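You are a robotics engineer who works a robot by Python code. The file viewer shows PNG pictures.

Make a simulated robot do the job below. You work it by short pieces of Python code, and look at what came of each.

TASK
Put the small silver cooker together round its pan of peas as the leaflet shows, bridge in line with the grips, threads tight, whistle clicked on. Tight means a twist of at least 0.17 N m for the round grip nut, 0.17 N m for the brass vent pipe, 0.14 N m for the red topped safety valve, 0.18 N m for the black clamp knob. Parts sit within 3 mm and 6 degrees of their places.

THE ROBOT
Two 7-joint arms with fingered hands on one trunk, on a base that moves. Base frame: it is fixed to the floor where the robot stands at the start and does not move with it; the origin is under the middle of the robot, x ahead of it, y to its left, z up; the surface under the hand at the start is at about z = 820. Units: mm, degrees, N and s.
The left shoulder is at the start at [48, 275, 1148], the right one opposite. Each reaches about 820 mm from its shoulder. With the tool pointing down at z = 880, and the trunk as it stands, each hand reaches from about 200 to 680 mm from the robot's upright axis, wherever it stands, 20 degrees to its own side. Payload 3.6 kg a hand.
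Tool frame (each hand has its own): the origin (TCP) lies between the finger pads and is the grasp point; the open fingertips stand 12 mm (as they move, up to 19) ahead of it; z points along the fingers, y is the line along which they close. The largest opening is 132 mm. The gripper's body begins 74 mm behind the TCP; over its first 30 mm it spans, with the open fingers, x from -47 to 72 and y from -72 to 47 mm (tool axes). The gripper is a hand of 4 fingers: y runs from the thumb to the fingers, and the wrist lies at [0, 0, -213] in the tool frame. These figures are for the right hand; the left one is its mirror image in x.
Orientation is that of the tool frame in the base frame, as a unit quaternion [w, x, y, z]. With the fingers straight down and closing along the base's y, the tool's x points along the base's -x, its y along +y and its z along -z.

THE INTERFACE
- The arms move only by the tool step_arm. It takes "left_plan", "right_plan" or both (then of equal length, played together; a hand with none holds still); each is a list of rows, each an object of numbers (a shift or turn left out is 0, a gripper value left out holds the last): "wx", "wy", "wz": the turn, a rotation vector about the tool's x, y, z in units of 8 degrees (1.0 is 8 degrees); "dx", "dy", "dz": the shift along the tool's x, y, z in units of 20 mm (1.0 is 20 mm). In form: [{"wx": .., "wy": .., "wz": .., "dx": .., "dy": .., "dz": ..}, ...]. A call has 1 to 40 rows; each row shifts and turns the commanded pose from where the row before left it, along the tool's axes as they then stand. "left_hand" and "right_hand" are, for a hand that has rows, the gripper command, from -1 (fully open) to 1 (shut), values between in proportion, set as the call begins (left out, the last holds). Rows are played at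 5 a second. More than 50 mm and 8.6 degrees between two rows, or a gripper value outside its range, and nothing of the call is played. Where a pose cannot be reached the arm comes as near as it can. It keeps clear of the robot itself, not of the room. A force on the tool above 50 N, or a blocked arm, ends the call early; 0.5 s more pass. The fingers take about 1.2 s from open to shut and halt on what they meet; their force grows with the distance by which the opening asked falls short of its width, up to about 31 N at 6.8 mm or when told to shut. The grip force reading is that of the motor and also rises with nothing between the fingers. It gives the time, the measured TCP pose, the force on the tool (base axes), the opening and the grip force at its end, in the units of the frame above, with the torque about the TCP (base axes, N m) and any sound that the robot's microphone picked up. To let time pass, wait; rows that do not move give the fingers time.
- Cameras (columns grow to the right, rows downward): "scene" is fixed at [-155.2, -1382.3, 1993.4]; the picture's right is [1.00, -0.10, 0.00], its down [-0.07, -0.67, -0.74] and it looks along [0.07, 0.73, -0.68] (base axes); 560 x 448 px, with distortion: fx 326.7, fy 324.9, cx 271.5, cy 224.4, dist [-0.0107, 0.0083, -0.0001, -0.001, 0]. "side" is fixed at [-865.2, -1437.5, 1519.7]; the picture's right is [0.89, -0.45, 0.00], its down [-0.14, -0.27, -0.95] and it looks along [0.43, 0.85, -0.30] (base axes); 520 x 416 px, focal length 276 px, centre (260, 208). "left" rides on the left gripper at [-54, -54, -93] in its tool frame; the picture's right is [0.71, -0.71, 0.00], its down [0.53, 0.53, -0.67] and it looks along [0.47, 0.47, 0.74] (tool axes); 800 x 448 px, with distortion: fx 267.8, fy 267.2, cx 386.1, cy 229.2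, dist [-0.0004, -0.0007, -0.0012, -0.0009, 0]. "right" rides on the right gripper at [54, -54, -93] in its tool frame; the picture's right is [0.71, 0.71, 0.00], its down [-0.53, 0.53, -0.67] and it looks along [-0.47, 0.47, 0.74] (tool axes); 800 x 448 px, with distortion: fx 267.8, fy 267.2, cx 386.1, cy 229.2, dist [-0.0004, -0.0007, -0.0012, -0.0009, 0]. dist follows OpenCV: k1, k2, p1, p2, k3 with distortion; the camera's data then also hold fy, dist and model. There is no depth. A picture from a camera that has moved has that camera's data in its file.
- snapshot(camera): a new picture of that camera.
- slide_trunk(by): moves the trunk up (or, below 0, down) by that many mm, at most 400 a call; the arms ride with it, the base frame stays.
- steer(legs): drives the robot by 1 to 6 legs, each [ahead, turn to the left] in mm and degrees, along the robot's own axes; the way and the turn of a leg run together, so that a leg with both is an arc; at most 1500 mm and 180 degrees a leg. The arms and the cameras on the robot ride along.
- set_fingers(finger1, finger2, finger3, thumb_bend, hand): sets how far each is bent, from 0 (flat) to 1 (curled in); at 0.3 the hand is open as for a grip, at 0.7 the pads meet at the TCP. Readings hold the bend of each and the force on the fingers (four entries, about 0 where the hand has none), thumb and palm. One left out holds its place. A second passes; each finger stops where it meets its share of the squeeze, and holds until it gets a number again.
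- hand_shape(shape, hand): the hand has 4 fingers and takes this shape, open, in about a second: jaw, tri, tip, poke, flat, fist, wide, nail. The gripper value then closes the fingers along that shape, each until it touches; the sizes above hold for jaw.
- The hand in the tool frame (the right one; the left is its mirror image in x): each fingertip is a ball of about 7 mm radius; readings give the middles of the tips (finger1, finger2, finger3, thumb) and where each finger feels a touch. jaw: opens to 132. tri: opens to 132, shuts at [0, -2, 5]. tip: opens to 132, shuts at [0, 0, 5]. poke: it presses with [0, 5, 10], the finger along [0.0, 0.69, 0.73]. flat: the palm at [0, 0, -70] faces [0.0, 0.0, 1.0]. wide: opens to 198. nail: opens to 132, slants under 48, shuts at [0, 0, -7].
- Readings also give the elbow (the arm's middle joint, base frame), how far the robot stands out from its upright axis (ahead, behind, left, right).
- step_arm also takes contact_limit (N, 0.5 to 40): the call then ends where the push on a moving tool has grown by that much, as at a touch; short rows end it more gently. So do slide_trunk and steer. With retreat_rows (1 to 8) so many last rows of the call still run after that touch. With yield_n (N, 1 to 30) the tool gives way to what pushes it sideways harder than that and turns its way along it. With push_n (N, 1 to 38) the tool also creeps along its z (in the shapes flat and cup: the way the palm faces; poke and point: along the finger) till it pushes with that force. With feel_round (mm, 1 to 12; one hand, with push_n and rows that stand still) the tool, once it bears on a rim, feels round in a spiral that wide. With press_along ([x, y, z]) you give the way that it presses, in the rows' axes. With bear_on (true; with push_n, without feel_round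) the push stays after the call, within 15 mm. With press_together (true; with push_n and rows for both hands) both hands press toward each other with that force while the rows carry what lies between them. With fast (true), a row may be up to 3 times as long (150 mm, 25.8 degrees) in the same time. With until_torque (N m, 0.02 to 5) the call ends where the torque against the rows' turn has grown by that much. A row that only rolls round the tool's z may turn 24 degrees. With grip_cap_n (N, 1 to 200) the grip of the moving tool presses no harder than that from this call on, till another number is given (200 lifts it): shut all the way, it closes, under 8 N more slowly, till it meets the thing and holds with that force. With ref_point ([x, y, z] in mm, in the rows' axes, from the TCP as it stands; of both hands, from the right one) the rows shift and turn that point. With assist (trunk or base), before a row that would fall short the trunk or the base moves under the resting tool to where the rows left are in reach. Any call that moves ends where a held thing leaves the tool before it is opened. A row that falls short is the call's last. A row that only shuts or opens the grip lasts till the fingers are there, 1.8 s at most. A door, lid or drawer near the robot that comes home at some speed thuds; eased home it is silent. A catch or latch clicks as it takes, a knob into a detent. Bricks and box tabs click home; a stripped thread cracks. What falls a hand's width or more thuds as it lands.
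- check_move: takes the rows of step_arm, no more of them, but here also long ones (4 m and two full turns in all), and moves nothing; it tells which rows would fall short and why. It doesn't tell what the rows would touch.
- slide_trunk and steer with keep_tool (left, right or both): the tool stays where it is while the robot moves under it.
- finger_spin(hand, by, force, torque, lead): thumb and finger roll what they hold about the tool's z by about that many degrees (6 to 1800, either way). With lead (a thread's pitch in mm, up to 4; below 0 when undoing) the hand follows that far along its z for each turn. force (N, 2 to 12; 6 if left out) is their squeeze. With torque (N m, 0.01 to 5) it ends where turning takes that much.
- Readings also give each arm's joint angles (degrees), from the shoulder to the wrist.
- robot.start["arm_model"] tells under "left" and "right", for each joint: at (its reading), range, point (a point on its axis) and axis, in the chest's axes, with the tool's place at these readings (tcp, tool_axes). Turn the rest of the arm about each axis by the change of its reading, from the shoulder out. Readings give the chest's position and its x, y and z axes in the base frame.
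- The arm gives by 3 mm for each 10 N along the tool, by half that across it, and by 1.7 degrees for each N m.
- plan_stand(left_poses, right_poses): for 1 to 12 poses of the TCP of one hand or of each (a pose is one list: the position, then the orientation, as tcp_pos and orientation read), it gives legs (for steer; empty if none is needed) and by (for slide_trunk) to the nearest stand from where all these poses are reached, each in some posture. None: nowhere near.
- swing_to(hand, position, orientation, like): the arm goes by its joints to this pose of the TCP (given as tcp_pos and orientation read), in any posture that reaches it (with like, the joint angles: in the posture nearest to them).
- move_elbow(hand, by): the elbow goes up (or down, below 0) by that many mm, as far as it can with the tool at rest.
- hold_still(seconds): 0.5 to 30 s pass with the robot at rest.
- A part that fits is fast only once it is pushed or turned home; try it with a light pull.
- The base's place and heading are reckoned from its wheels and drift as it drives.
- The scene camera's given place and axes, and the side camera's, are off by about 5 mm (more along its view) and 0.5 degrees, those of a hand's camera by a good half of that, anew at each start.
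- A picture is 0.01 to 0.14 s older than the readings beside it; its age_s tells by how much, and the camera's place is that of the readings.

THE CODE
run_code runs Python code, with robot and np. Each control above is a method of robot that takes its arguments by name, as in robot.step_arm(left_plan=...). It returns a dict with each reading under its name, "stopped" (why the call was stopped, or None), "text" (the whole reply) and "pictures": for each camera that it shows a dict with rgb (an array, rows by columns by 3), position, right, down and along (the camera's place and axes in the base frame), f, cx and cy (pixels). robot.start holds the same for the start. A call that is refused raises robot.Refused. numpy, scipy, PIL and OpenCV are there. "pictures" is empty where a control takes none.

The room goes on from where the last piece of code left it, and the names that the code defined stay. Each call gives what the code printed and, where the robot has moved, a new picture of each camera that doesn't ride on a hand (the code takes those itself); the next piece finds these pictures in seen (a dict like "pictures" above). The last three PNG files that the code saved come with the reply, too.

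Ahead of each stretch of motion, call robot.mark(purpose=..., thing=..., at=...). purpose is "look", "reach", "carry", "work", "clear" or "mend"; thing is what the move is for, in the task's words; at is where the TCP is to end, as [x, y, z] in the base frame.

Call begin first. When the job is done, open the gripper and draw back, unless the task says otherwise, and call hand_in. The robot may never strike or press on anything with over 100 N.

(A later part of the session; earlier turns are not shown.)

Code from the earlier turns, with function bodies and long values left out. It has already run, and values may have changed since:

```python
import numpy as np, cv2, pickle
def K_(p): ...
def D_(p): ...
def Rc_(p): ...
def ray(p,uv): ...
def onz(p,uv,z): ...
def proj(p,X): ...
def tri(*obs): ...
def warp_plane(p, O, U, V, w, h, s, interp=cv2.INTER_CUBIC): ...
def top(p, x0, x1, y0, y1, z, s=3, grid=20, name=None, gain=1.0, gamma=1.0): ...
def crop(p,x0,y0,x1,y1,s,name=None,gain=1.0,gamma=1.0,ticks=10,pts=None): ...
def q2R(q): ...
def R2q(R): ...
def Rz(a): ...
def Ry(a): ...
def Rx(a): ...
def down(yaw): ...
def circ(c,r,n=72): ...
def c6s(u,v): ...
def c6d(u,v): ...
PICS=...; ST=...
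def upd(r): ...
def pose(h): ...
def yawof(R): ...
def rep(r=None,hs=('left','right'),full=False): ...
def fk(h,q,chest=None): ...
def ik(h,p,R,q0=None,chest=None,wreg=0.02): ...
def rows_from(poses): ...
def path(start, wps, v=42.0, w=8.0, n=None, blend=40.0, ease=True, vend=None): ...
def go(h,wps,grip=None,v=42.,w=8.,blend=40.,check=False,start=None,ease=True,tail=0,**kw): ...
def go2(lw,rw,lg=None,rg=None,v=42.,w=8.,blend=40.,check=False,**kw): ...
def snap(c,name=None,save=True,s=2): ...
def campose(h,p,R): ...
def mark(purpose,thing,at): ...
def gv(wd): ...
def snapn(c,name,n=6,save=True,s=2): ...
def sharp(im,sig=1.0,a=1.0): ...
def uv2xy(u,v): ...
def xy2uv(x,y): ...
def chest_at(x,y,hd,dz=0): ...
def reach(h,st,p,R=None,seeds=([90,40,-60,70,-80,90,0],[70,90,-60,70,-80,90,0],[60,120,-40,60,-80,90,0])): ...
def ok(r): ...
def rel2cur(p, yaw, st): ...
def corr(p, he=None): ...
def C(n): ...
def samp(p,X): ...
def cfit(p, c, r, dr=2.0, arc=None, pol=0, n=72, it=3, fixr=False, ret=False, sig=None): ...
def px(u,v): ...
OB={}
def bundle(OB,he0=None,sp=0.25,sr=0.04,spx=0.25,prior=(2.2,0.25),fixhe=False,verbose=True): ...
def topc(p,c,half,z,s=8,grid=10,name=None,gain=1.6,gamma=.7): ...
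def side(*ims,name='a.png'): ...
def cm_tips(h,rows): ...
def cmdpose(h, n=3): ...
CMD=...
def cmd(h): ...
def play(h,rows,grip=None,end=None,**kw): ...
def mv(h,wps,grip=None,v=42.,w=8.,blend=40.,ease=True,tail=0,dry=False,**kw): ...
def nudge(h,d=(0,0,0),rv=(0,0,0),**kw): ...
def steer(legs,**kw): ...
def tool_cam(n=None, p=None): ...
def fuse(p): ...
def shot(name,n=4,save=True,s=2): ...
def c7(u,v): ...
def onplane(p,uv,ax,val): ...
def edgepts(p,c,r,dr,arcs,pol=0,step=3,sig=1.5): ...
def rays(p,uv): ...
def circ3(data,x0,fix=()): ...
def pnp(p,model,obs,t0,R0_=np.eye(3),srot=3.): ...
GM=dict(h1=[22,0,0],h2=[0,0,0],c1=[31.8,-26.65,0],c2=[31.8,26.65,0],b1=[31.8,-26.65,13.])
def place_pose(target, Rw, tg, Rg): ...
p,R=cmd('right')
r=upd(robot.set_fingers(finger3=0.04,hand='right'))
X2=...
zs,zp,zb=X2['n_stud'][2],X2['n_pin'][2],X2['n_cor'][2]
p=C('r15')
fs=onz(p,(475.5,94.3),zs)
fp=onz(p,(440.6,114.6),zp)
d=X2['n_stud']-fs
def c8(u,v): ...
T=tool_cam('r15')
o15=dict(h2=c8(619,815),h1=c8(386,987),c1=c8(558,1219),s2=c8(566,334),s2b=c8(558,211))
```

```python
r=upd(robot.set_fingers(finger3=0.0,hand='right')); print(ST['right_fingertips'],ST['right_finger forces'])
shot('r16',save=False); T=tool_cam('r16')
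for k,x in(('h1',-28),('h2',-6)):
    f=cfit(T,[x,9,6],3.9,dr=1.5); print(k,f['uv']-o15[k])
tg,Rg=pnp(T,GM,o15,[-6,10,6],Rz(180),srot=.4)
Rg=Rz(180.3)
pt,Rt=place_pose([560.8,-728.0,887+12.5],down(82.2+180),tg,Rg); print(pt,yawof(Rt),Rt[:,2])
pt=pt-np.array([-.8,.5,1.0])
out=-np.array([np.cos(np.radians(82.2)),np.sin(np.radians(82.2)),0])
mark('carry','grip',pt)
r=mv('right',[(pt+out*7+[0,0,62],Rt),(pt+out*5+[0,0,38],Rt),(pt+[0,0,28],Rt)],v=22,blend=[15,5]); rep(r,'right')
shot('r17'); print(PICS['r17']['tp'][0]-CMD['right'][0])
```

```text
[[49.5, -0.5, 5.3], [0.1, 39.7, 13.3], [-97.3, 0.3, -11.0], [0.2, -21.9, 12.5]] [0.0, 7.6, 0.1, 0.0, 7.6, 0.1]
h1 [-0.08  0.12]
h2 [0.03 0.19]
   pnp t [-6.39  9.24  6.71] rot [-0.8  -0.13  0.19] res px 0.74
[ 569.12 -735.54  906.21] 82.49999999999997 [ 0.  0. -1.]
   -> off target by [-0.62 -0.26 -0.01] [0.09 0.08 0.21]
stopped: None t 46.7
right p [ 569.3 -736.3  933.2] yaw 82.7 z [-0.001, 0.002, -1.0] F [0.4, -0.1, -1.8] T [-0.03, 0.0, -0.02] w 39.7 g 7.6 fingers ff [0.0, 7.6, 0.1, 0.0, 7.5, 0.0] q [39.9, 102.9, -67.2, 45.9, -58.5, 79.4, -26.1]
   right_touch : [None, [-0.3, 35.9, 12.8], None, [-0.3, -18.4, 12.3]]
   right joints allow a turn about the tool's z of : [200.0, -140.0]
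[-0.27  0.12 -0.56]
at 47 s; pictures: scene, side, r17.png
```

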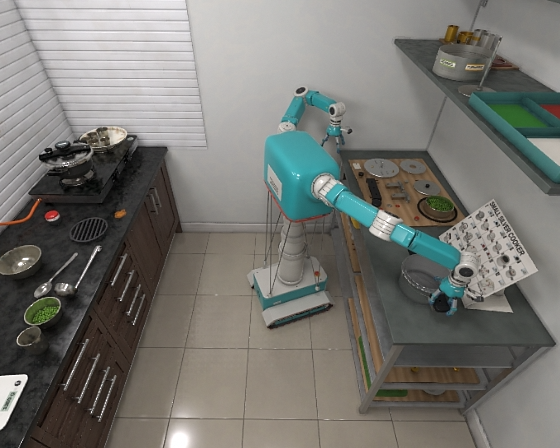

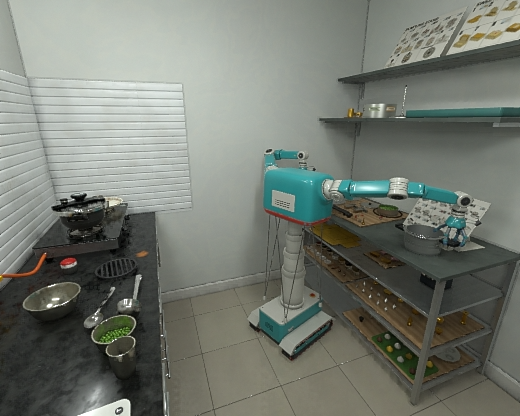

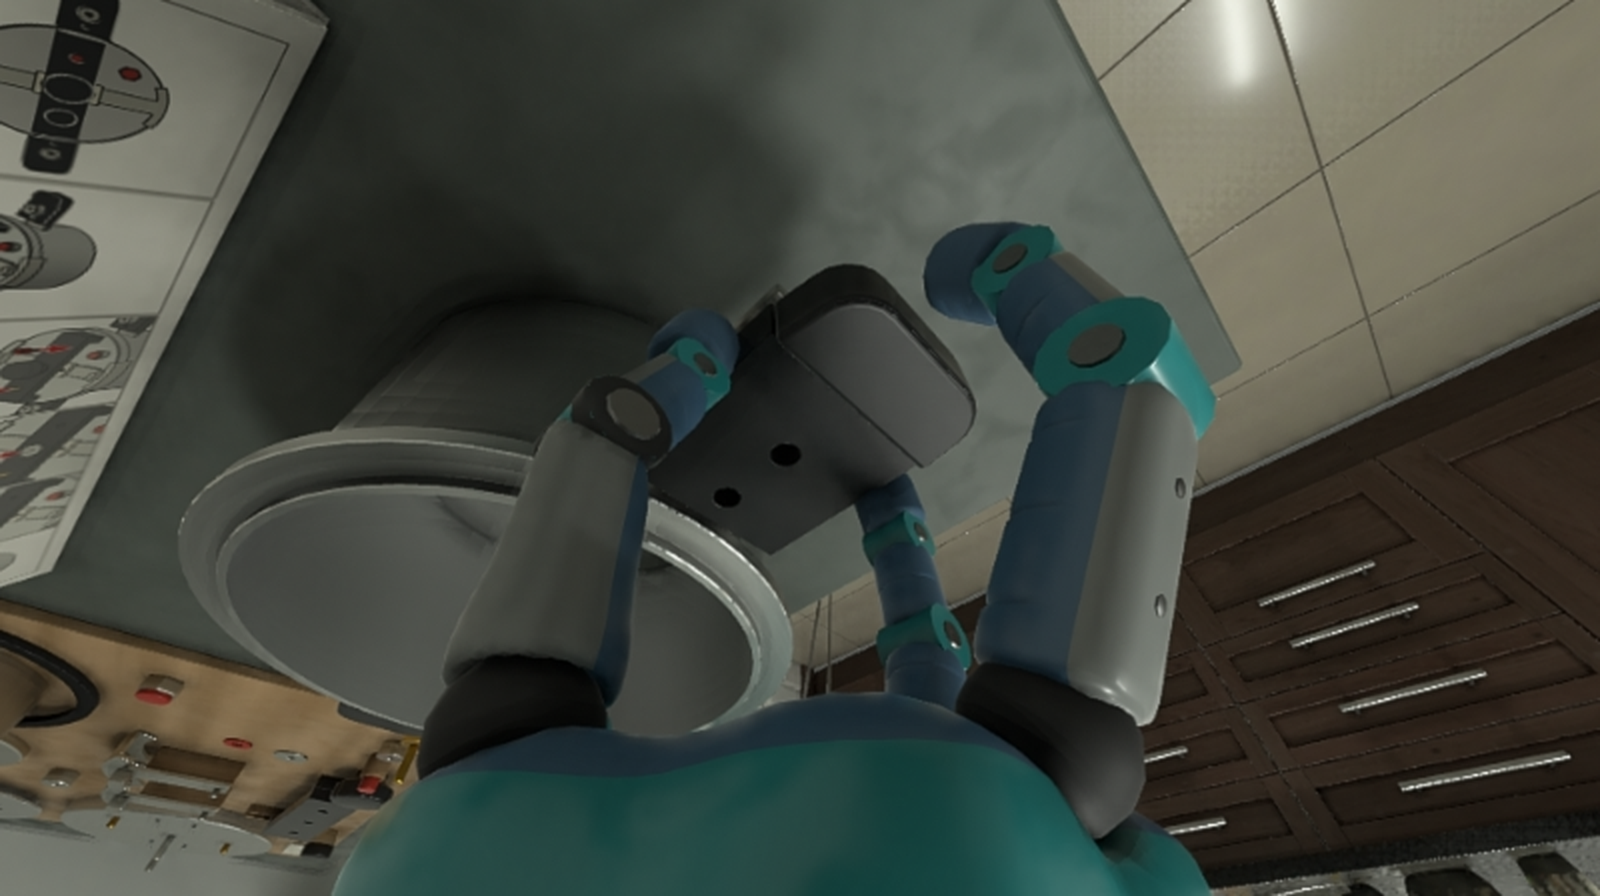

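```python
r=mv('right',[(pt+[-.3,.3,23],Rt),(pt+[-.3,.3,-5],Rt)],v=4,blend=2,ease=False,contact_limit=3); rep(r,'right')
shot('r18')
```

```text
-> off target by [-0.72  0.54  7.19] [0.01 0.16 0.21]
stopped: stopped in row 9 (right hand): the force on the tool changed by as much as was asked; the commanded pose now lies on the row's line, as far along as the tool got t 49.0
right p [ 568.9 -735.2  907.4] yaw 82.7 z [-0.003, 0.0, -1.0] F [-0.6, -0.8, 0.8] T [0.0, 0.06, 0.02] w 39.7 g 8.1 fingers ff [0.0, 8.1, 0.0, 0.0, 7.8, 0.0] q [37.2, 101.3, -67.9, 46.3, -56.8, 75.9, -26.2]
   right_touch : [None, [-0.5, 35.9, 12.9], None, [0.3, -17.6, 12.5]]
   right joints allow a turn about the tool's z of : [200.0, -140.0]
   stopped in row 9 (right hand) : the force on the tool changed by as much as was asked; the commanded pose now lies on the row's line, as far along as the tool got
at 49 s; pictures: scene, side, r18.png
```

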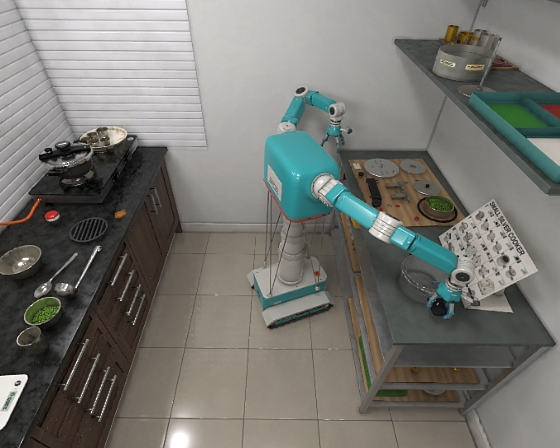

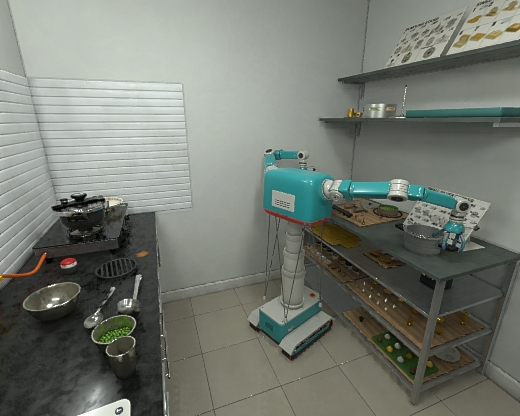

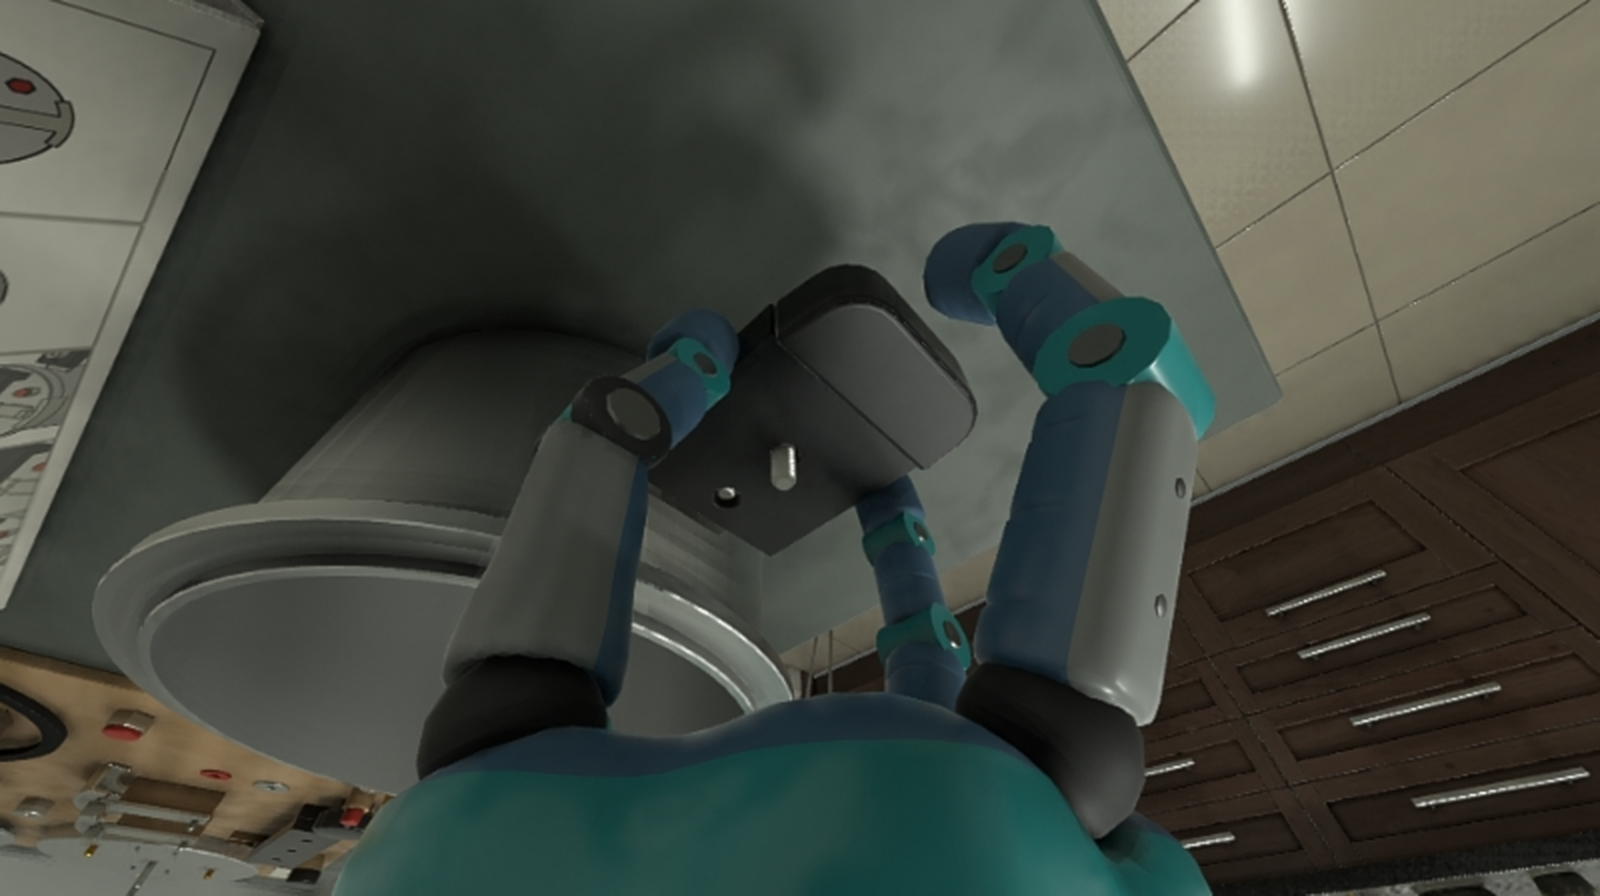

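```python
mark('clear','grip',[569,-735,975])
r=upd(robot.hand_shape(shape='tip',hand='right')); print(ST['right_fingertips'])
shot('r19',save=False)
nut=X2['nut'].copy()
mark('reach','round grip nut',[nut[0],nut[1],895])
p,R=cmd('right')
r=mv('right',[(p+[0,0,68],R),([572,-330,975],down(62)),([nut[0],nut[1],930],down(50)),([nut[0],nut[1],895],down(50))],blend=[18,80,20],grip=gv(38)); rep(r,'right'); print(ST['right_fingertips'])
shot('r20'); print(PICS['r20']['tp'][0]-CMD['right'][0])
crop(PICS['r19'],310,120,500,290,7,'a.png',gain=2.,gamma=.7,ticks=10)
```

```text
[[61.0, 0.2, 6.4], [-0.1, 48.9, 12.2], [-96.7, 0.3, -9.4], [0.0, -31.2, 9.2]]
   -> off target by [ 0.4  -0.37  0.3 ] [-0.15  0.06  0.05]
stopped: None t 54.6
right p [ 571.3 -142.2  895.3] yaw 50.1 z [-0.001, -0.003, -1.0] F [-0.4, -0.3, -0.5] T [-0.03, 0.02, -0.01] w 37.9 g 0.0 tip ff [0.1, 0.0, 0.0, 0.1, 0.0, 0.0] q [64.5, 60.4, -57.5, 117.7, -96.0, 94.1, 122.7]
   right joints allow a turn about the tool's z of : [50.0, -290.0]
[[95.7, 0.2, -9.7], [0.9, 25.0, 5.6], [-96.1, 0.3, -8.3], [0.1, -26.5, 5.1]]
[ 0.09  0.42 -0.38]
at 55 s; pictures: scene, side, r20.png, a.png
```

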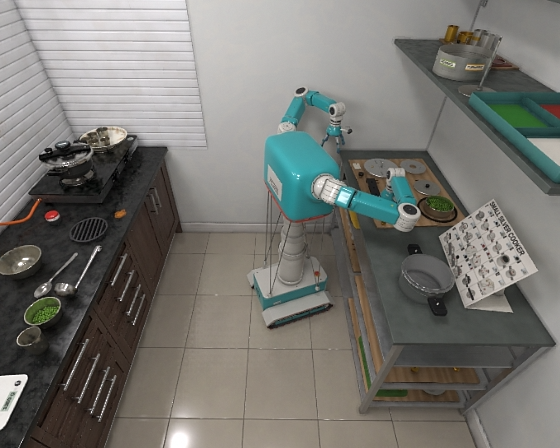

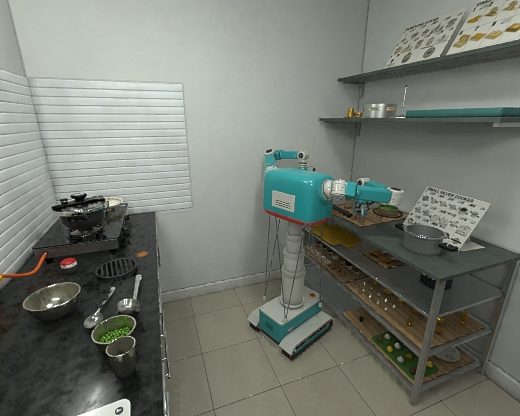

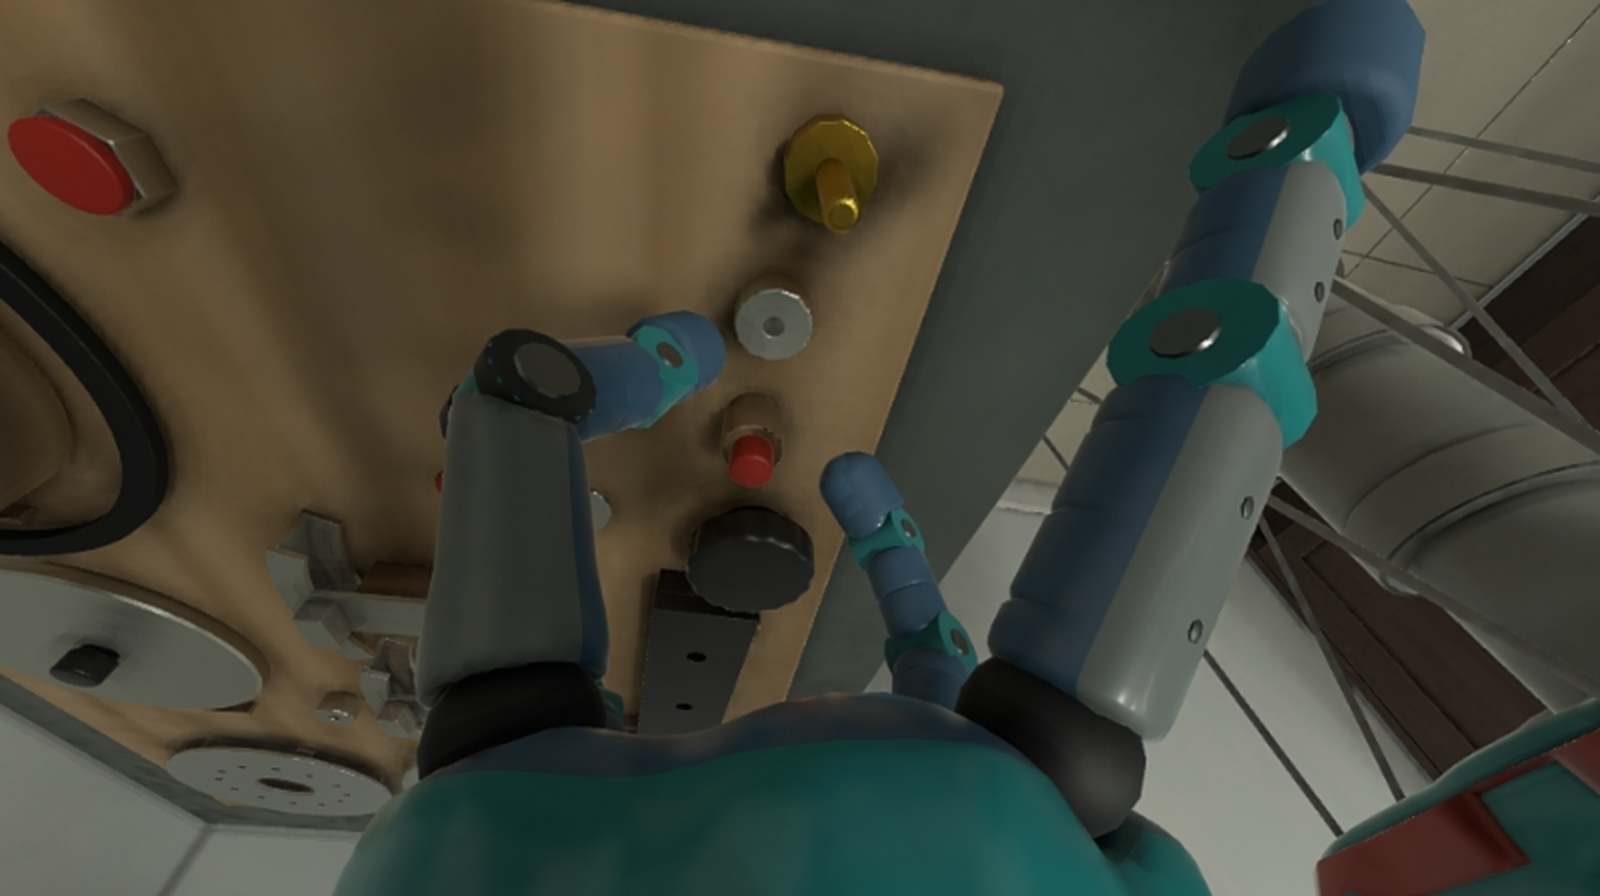

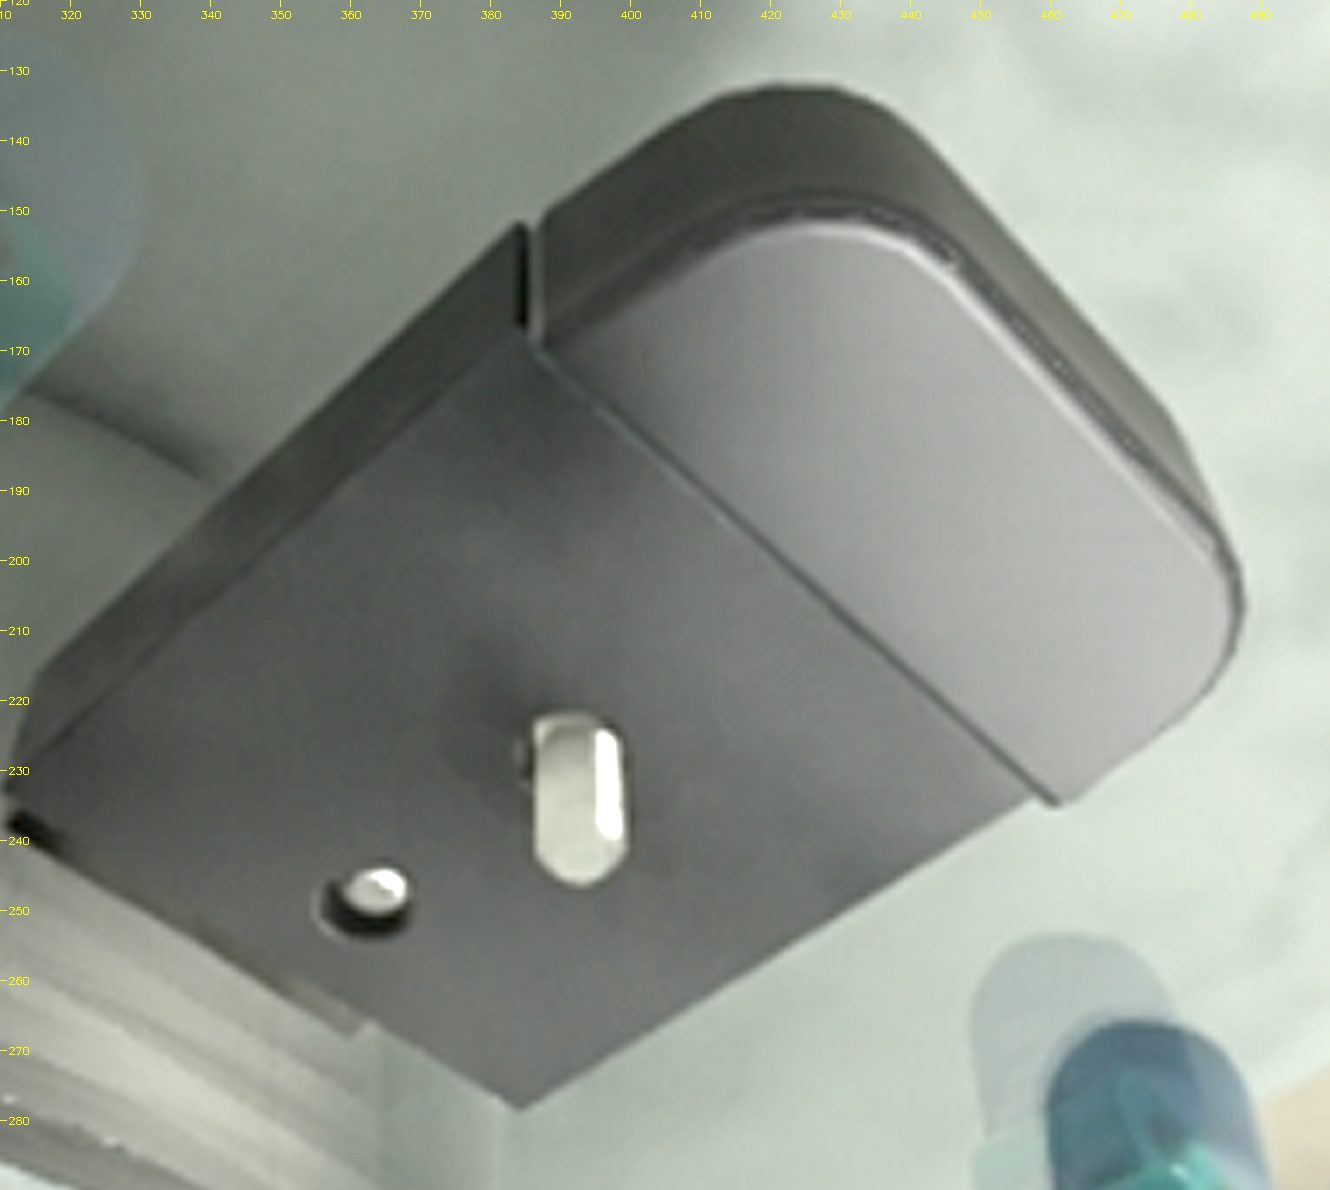

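```python
p=C('r20')
f=cfit(p,nut,11,dr=2); print(f); fh=cfit(p,nut,3,dr=1.2); print(fh)
f2=cfit(p,[nut[0],nut[1],830.6],11,dr=2,arc=(-120,-50),fixr=False); print(f2)
crop(PICS['r20'],340,40,460,260,6,'a.png',gain=2.,gamma=.7,ticks=10)
print(onz(C('r19'),(392.7,242.7),909.5),onz(C('r19'),(391.9,227.6),900.3))
```

```text
{'c': array([ 571.88, -141.94,  842.38]), 'r': 11.58053933071916, 'med': 0.11680825232995407, 'n': 72, 'uv': array([386.46, 162.61])}
{'c': array([ 571.83, -141.74,  842.38]), 'r': 3.1712011170066328, 'med': 0.06883898070943184, 'n': 72, 'uv': array([386.5 , 162.91])}
{'c': array([ 574.44, -153.25,  830.6 ]), 'r': 2.042132946011572, 'med': 0.16016155169440505, 'n': 72, 'uv': array([383.84, 135.95])}
[ 560.73 -727.52  909.5 ] [ 561.82 -728.5   900.3 ]
at 55 s; pictures: a.png
```

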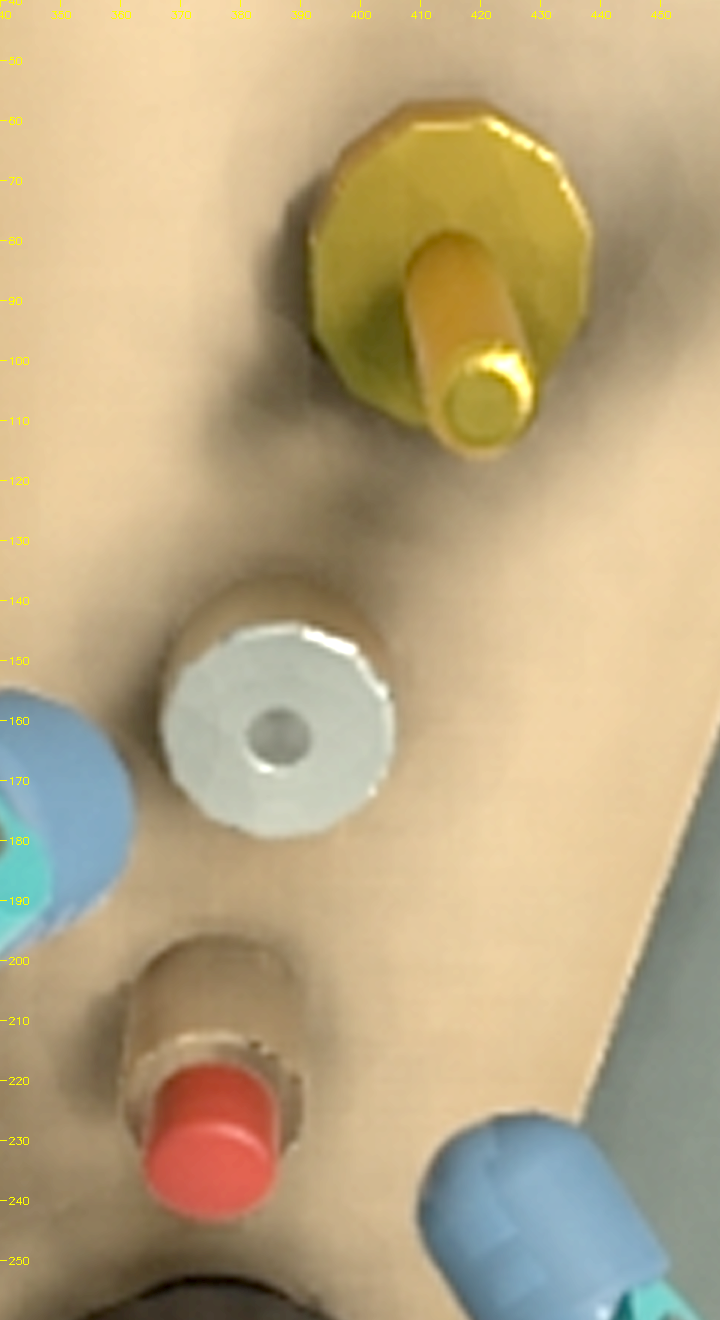

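```python
tgt=np.array([571.5,-142.1,844.2]); mark('reach','round grip nut',tgt)
r=mv('right',[(tgt+[0,0,10],down(50)),(tgt,down(50))],v=12,tail=0); rep(r,'right')
shot('r21',save=False); T=tool_cam('r21'); f=cfit(T,[0,0,pose('right')[0][2]-842.5],11.5,dr=2); print(f)
```

```text
-> off target by [ 1.   0.5 -0.7] [-0.1  -0.05  0.05]
stopped: None t 56.2
right p [ 572.5 -141.6  843.5] yaw 50.1 z [0.001, -0.002, -1.0] F [0.6, -0.6, -0.8] T [-0.02, -0.01, 0.0] w 37.9 g 0.1 tip ff [0.0, 0.1, 0.0, 0.0, 0.1, 0.1] q [59.8, 58.4, -60.8, 115.8, -102.5, 89.8, 121.3]
   right joints allow a turn about the tool's z of : [50.0, -290.0]
{'c': array([0.79, 0.24, 1.  ]), 'r': 11.37583330067549, 'med': 0.128102947464396, 'n': 72, 'uv': array([389.77, 216.72])}
at 56 s; pictures: scene, side
```

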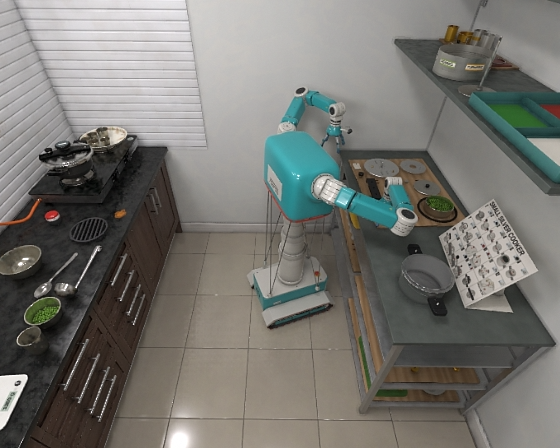

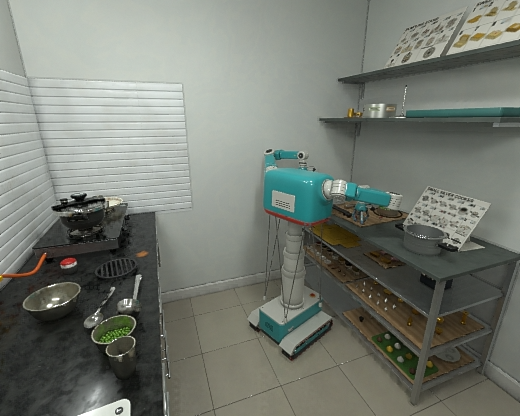

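```python
def grip(val,cap=None,h='right',**kw):
    a={} if cap is None else dict(grip_cap_n=cap)
    r=play(h,[dict(dx=0.)],grip=val,end=CMD.get(h),**a,**kw); rep(r,h); print('   tips',ST[h+'_fingertips']); return r
r=grip(1,7)
shot('r22'); T=tool_cam('r22'); f=cfit(T,[0,0,2],11.5,dr=2); print(f); print(cfit(T,[0,0,2],3.2,dr=1.5))
```

```text
stopped: None t 57.7
right p [ 572.4 -141.7  843.6] yaw 50.1 z [0.001, -0.002, -1.0] F [0.1, 0.5, 0.0] T [0.01, 0.03, 0.01] w 17.7 g 6.6 tip ff [0.1, 7.0, 0.1, 0.0, 7.0, 0.1] q [59.8, 58.5, -60.8, 115.8, -102.5, 89.9, 121.3]
   left_mean force : [0.09, -0.23, 0.05]
   right_mean force : [0.12, 0.02, 0.49]
   right_touch : [None, [-0.7, 11.7, 4.8], None, [-0.3, -11.1, 4.9]]
   right joints allow a turn about the tool's z of : [50.0, -290.0]
   tips [[90.3, 0.2, -4.6], [-0.5, 15.9, 4.8], [-90.3, -0.1, -4.1], [-0.1, -14.5, 5.0]]
{'c': array([-0.2 ,  0.67,  2.  ]), 'r': 11.737590434512002, 'med': 0.17437553248099658, 'n': 72, 'uv': array([388.89, 217.03])}
{'c': array([-0.18,  0.93,  2.  ]), 'r': 3.2517115629695463, 'med': 0.044736163487652414, 'n': 72, 'uv': array([389.31, 217.32])}
at 58 s; pictures: scene, side, r22.png
```

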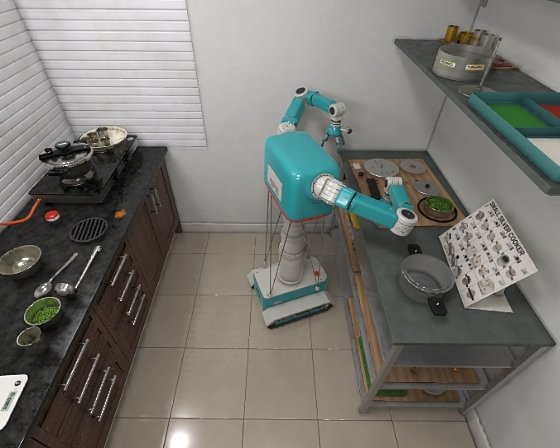

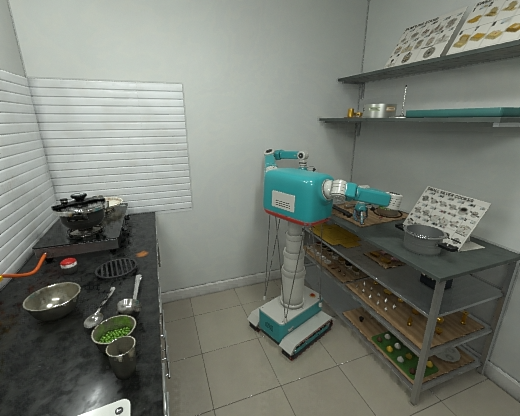

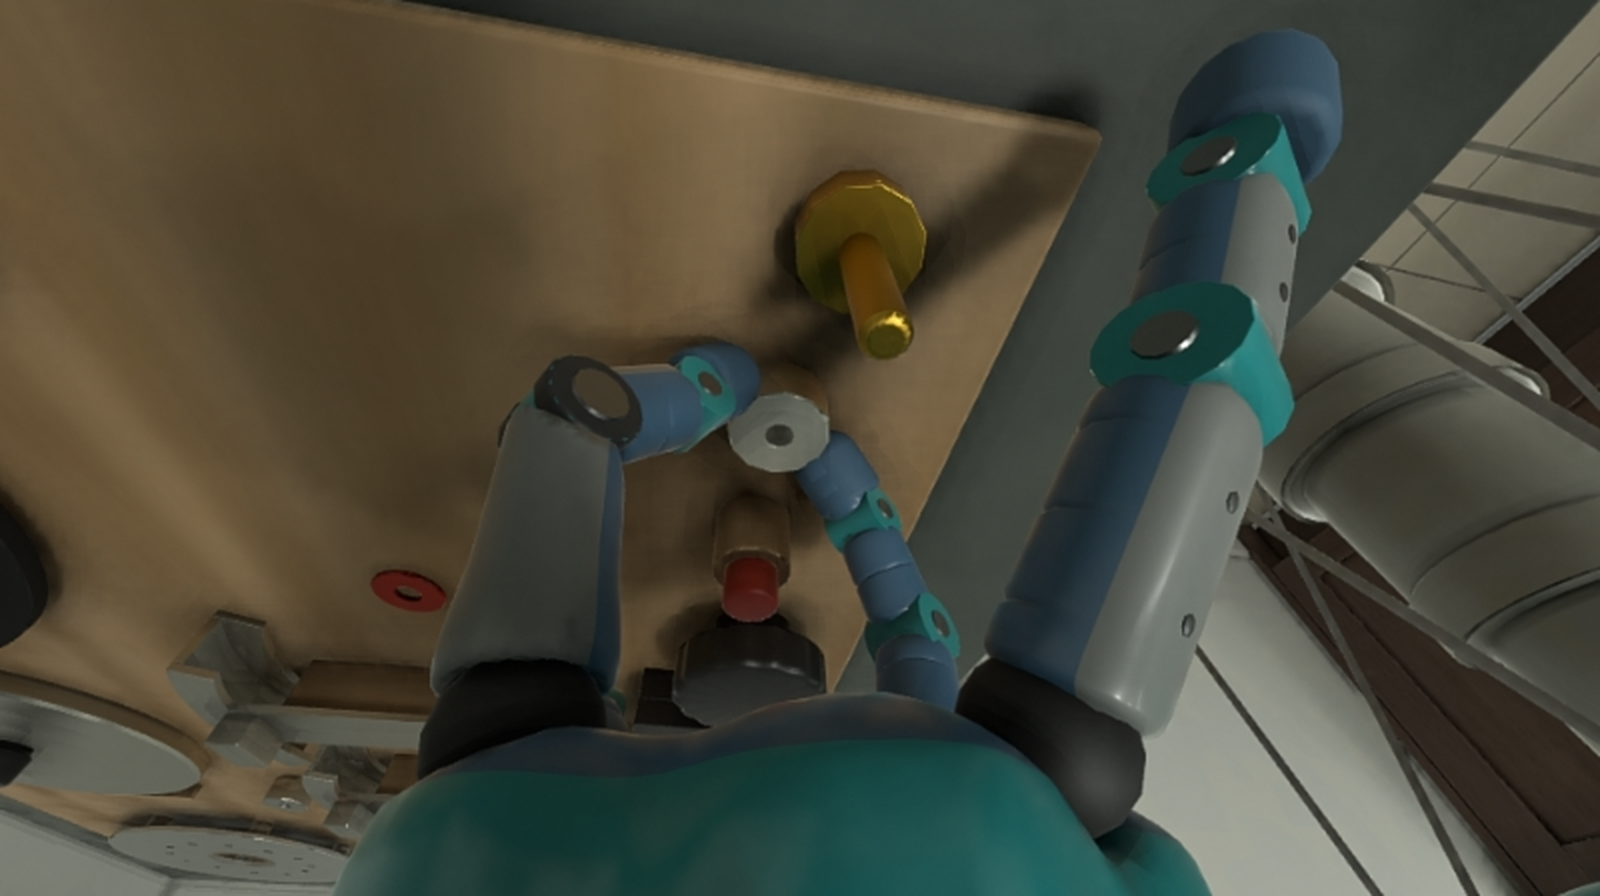

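```python
fs=np.array([560.9,-727.9,909.5])
mark('carry','round grip nut',[fs[0],fs[1],923])
p,R=cmd('right')
r=mv('right',[(p+[0,0,55],R),([570,-260,975],down(60)),([fs[0],fs[1],978],down(82.3)),([fs[0],fs[1],950],down(82.3))],blend=[15,70,20]); rep(r,'right')
shot('r23'); print(PICS['r23']['tp'][0]-CMD['right'][0])
crop(PICS['r23'],330,130,450,250,10,'a.png',gain=1.5,gamma=.7,ticks=5)
```

```text
-> off target by [-0.9 -0.1 -1.1] [-0.31  0.18 -0.17]
stopped: None t 61.7
right p [ 560.  -728.   948.9] yaw 82.1 z [-0.003, -0.005, -1.0] F [-0.4, 0.4, -0.5] T [-0.02, 0.01, -0.03] w 16.7 g 7.3 tip ff [0.0, 6.7, 0.0, 0.0, 6.9, 0.1] q [35.5, 107.9, -63.0, 52.9, -57.8, 78.9, -22.7]
   right_touch : [None, [-0.9, 12.8, 6.0], None, [-0.1, -11.2, 5.0]]
   right joints allow a turn about the tool's z of : [190.0, -150.0]
[-0.62  0.12 -1.02]
at 62 s; pictures: scene, side, r23.png, a.png
```

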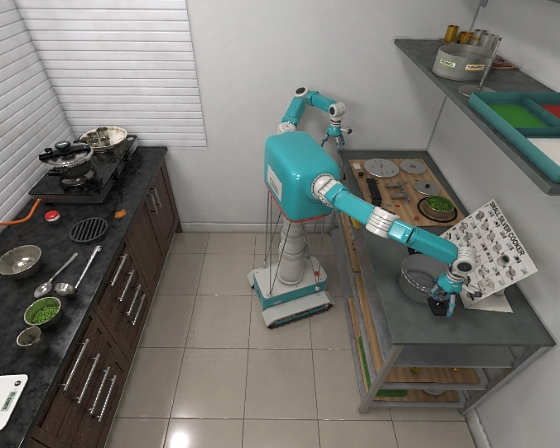

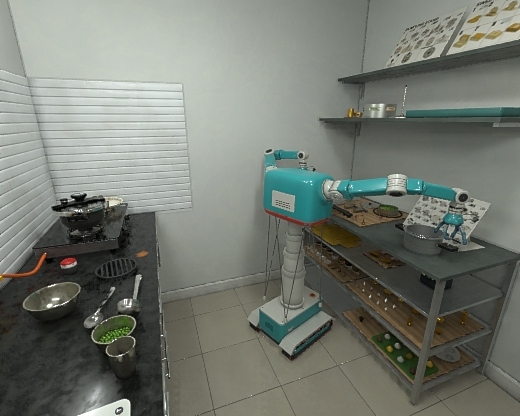

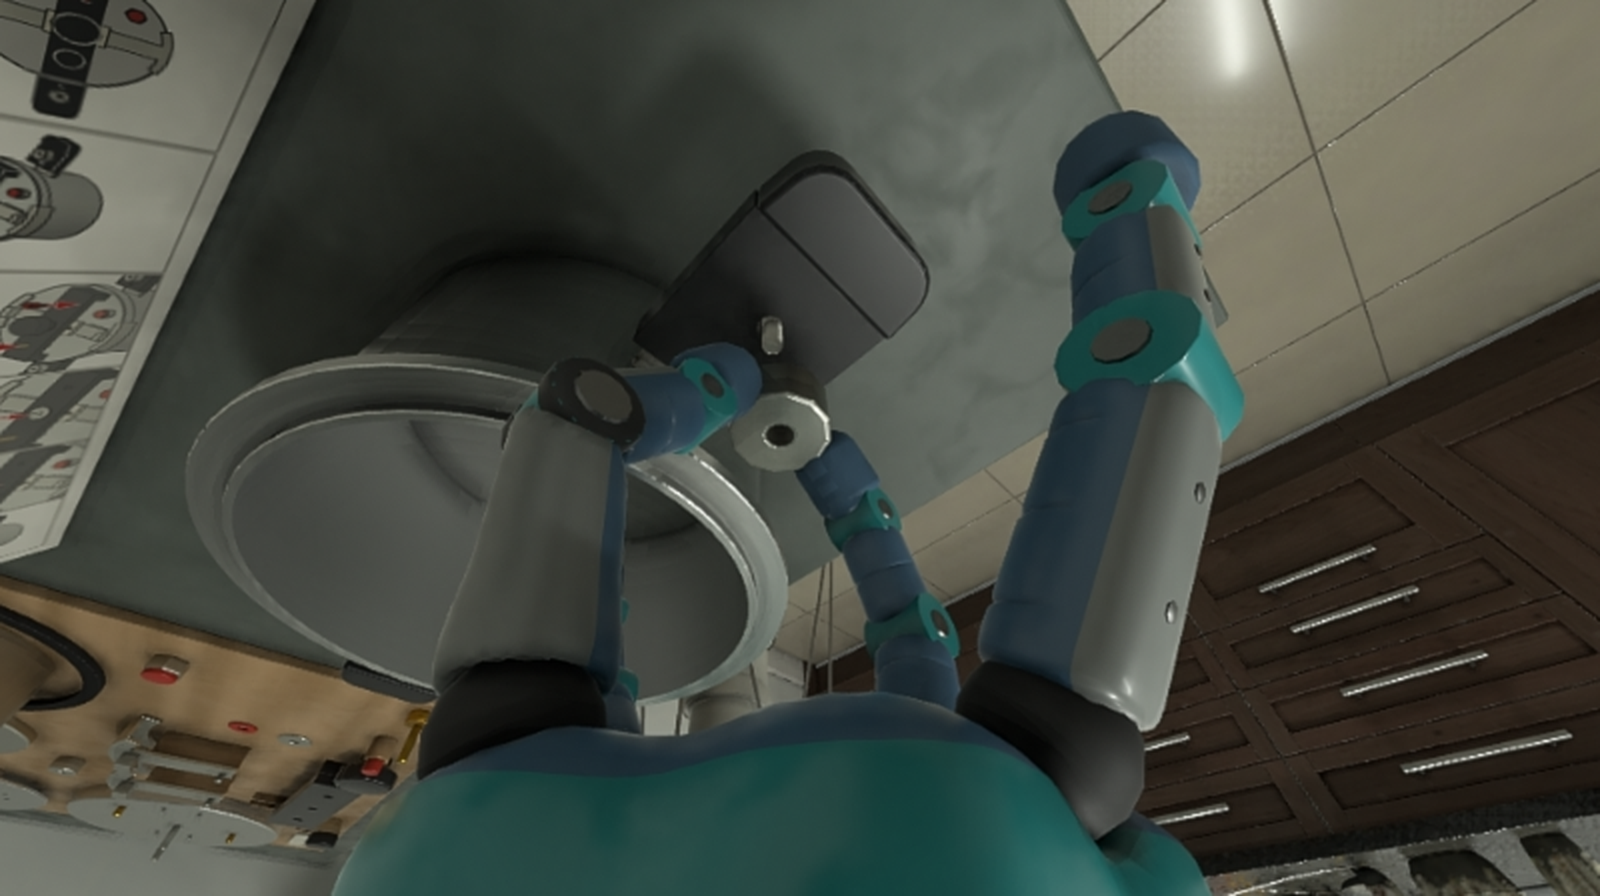

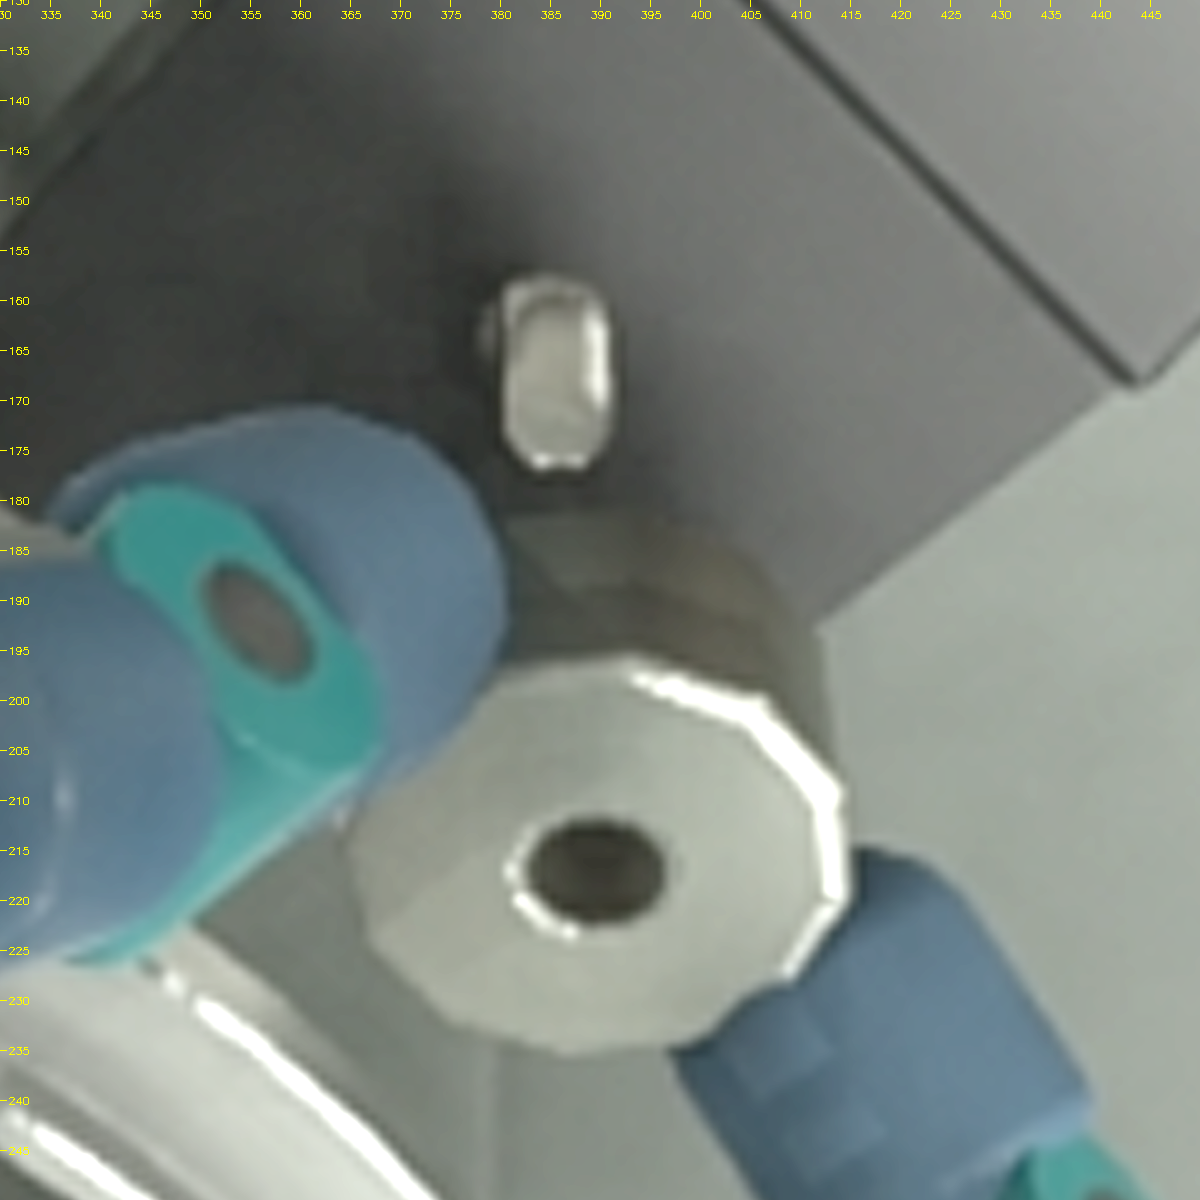

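```python
print(ST['right_fingertips'],ST['right_bend'])
p=C('r23'); T=tool_cam('r23')
s23=onz(p,(385.7,172.6),909.5); print('stud',s23, tri((p,(385.7,172.6)),(C('r19'),(392.7,242.7)),(C('r15'),(475.5,94.3))))
fn=cfit(T,[0,0,1.4],3.2,dr=1.2); print(fn)
t,R=PICS['r23']['tp']; print('nut axis at stud height',t+R@fn['c'],'err',(s23-(t+R@fn['c']))[:2])
```

```text
[[76.1, 0.3, 3.2], [-0.5, 15.9, 4.8], [-75.6, 0.2, 4.0], [-0.1, -14.5, 5.0]] [0.27, 0.64, 0.26, 0.65]
stud [ 561.76 -728.03  909.5 ] (array([ 561.29, -728.12,  910.23]), [0.7, 0.08, 0.62])
{'c': array([0.26, 0.66, 1.4 ]), 'r': 3.261666140495095, 'med': 0.048133148990892716, 'n': 72, 'uv': array([389.58, 217.31])}
nut axis at stud height [ 559.58 -727.95  947.58] err [ 2.18 -0.08]
at 62 s; pictures: none, as the robot has not moved
```

```python
c0_,R=cmd('right'); xy=c0_[:2]+[1.9,-.1]
r=mv('right',[([*xy,932],R),([*xy,912],R)],v=4,blend=3,ease=False,contact_limit=3); rep(r,'right'); print(ST['right_fingertips'])
shot('r24')
```

```text
-> off target by [-1.1  0.4  5. ] [ 0.17  0.15 -0.17]
stopped: stopped in row 10 (right hand): the force on the tool changed by as much as was asked; the commanded pose now lies on the row's line, as far along as the tool got t 64.4
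right p [ 561.7 -727.6  917. ] yaw 82.1 z [-0.003, 0.003, -1.0] F [-1.2, 1.7, 2.6] T [0.0, 0.02, 0.04] w 16.1 g 6.4 tip ff [0.1, 8.3, 0.0, 0.0, 7.1, 0.1] q [33.1, 105.0, -64.1, 51.8, -56.1, 75.3, -23.5]
   right_touch : [None, [-0.2, 12.2, 6.2], None, [-0.3, -9.4, 4.6]]
   right joints allow a turn about the tool's z of : [190.0, -150.0]
   stopped in row 10 (right hand) : the force on the tool changed by as much as was asked; the commanded pose now lies on the row's line, as far along as the tool got
[[76.1, 0.3, 3.2], [-0.3, 16.6, 6.5], [-75.6, 0.2, 4.0], [0.1, -13.4, 5.0]]
at 64 s; pictures: scene, side, r24.png
```

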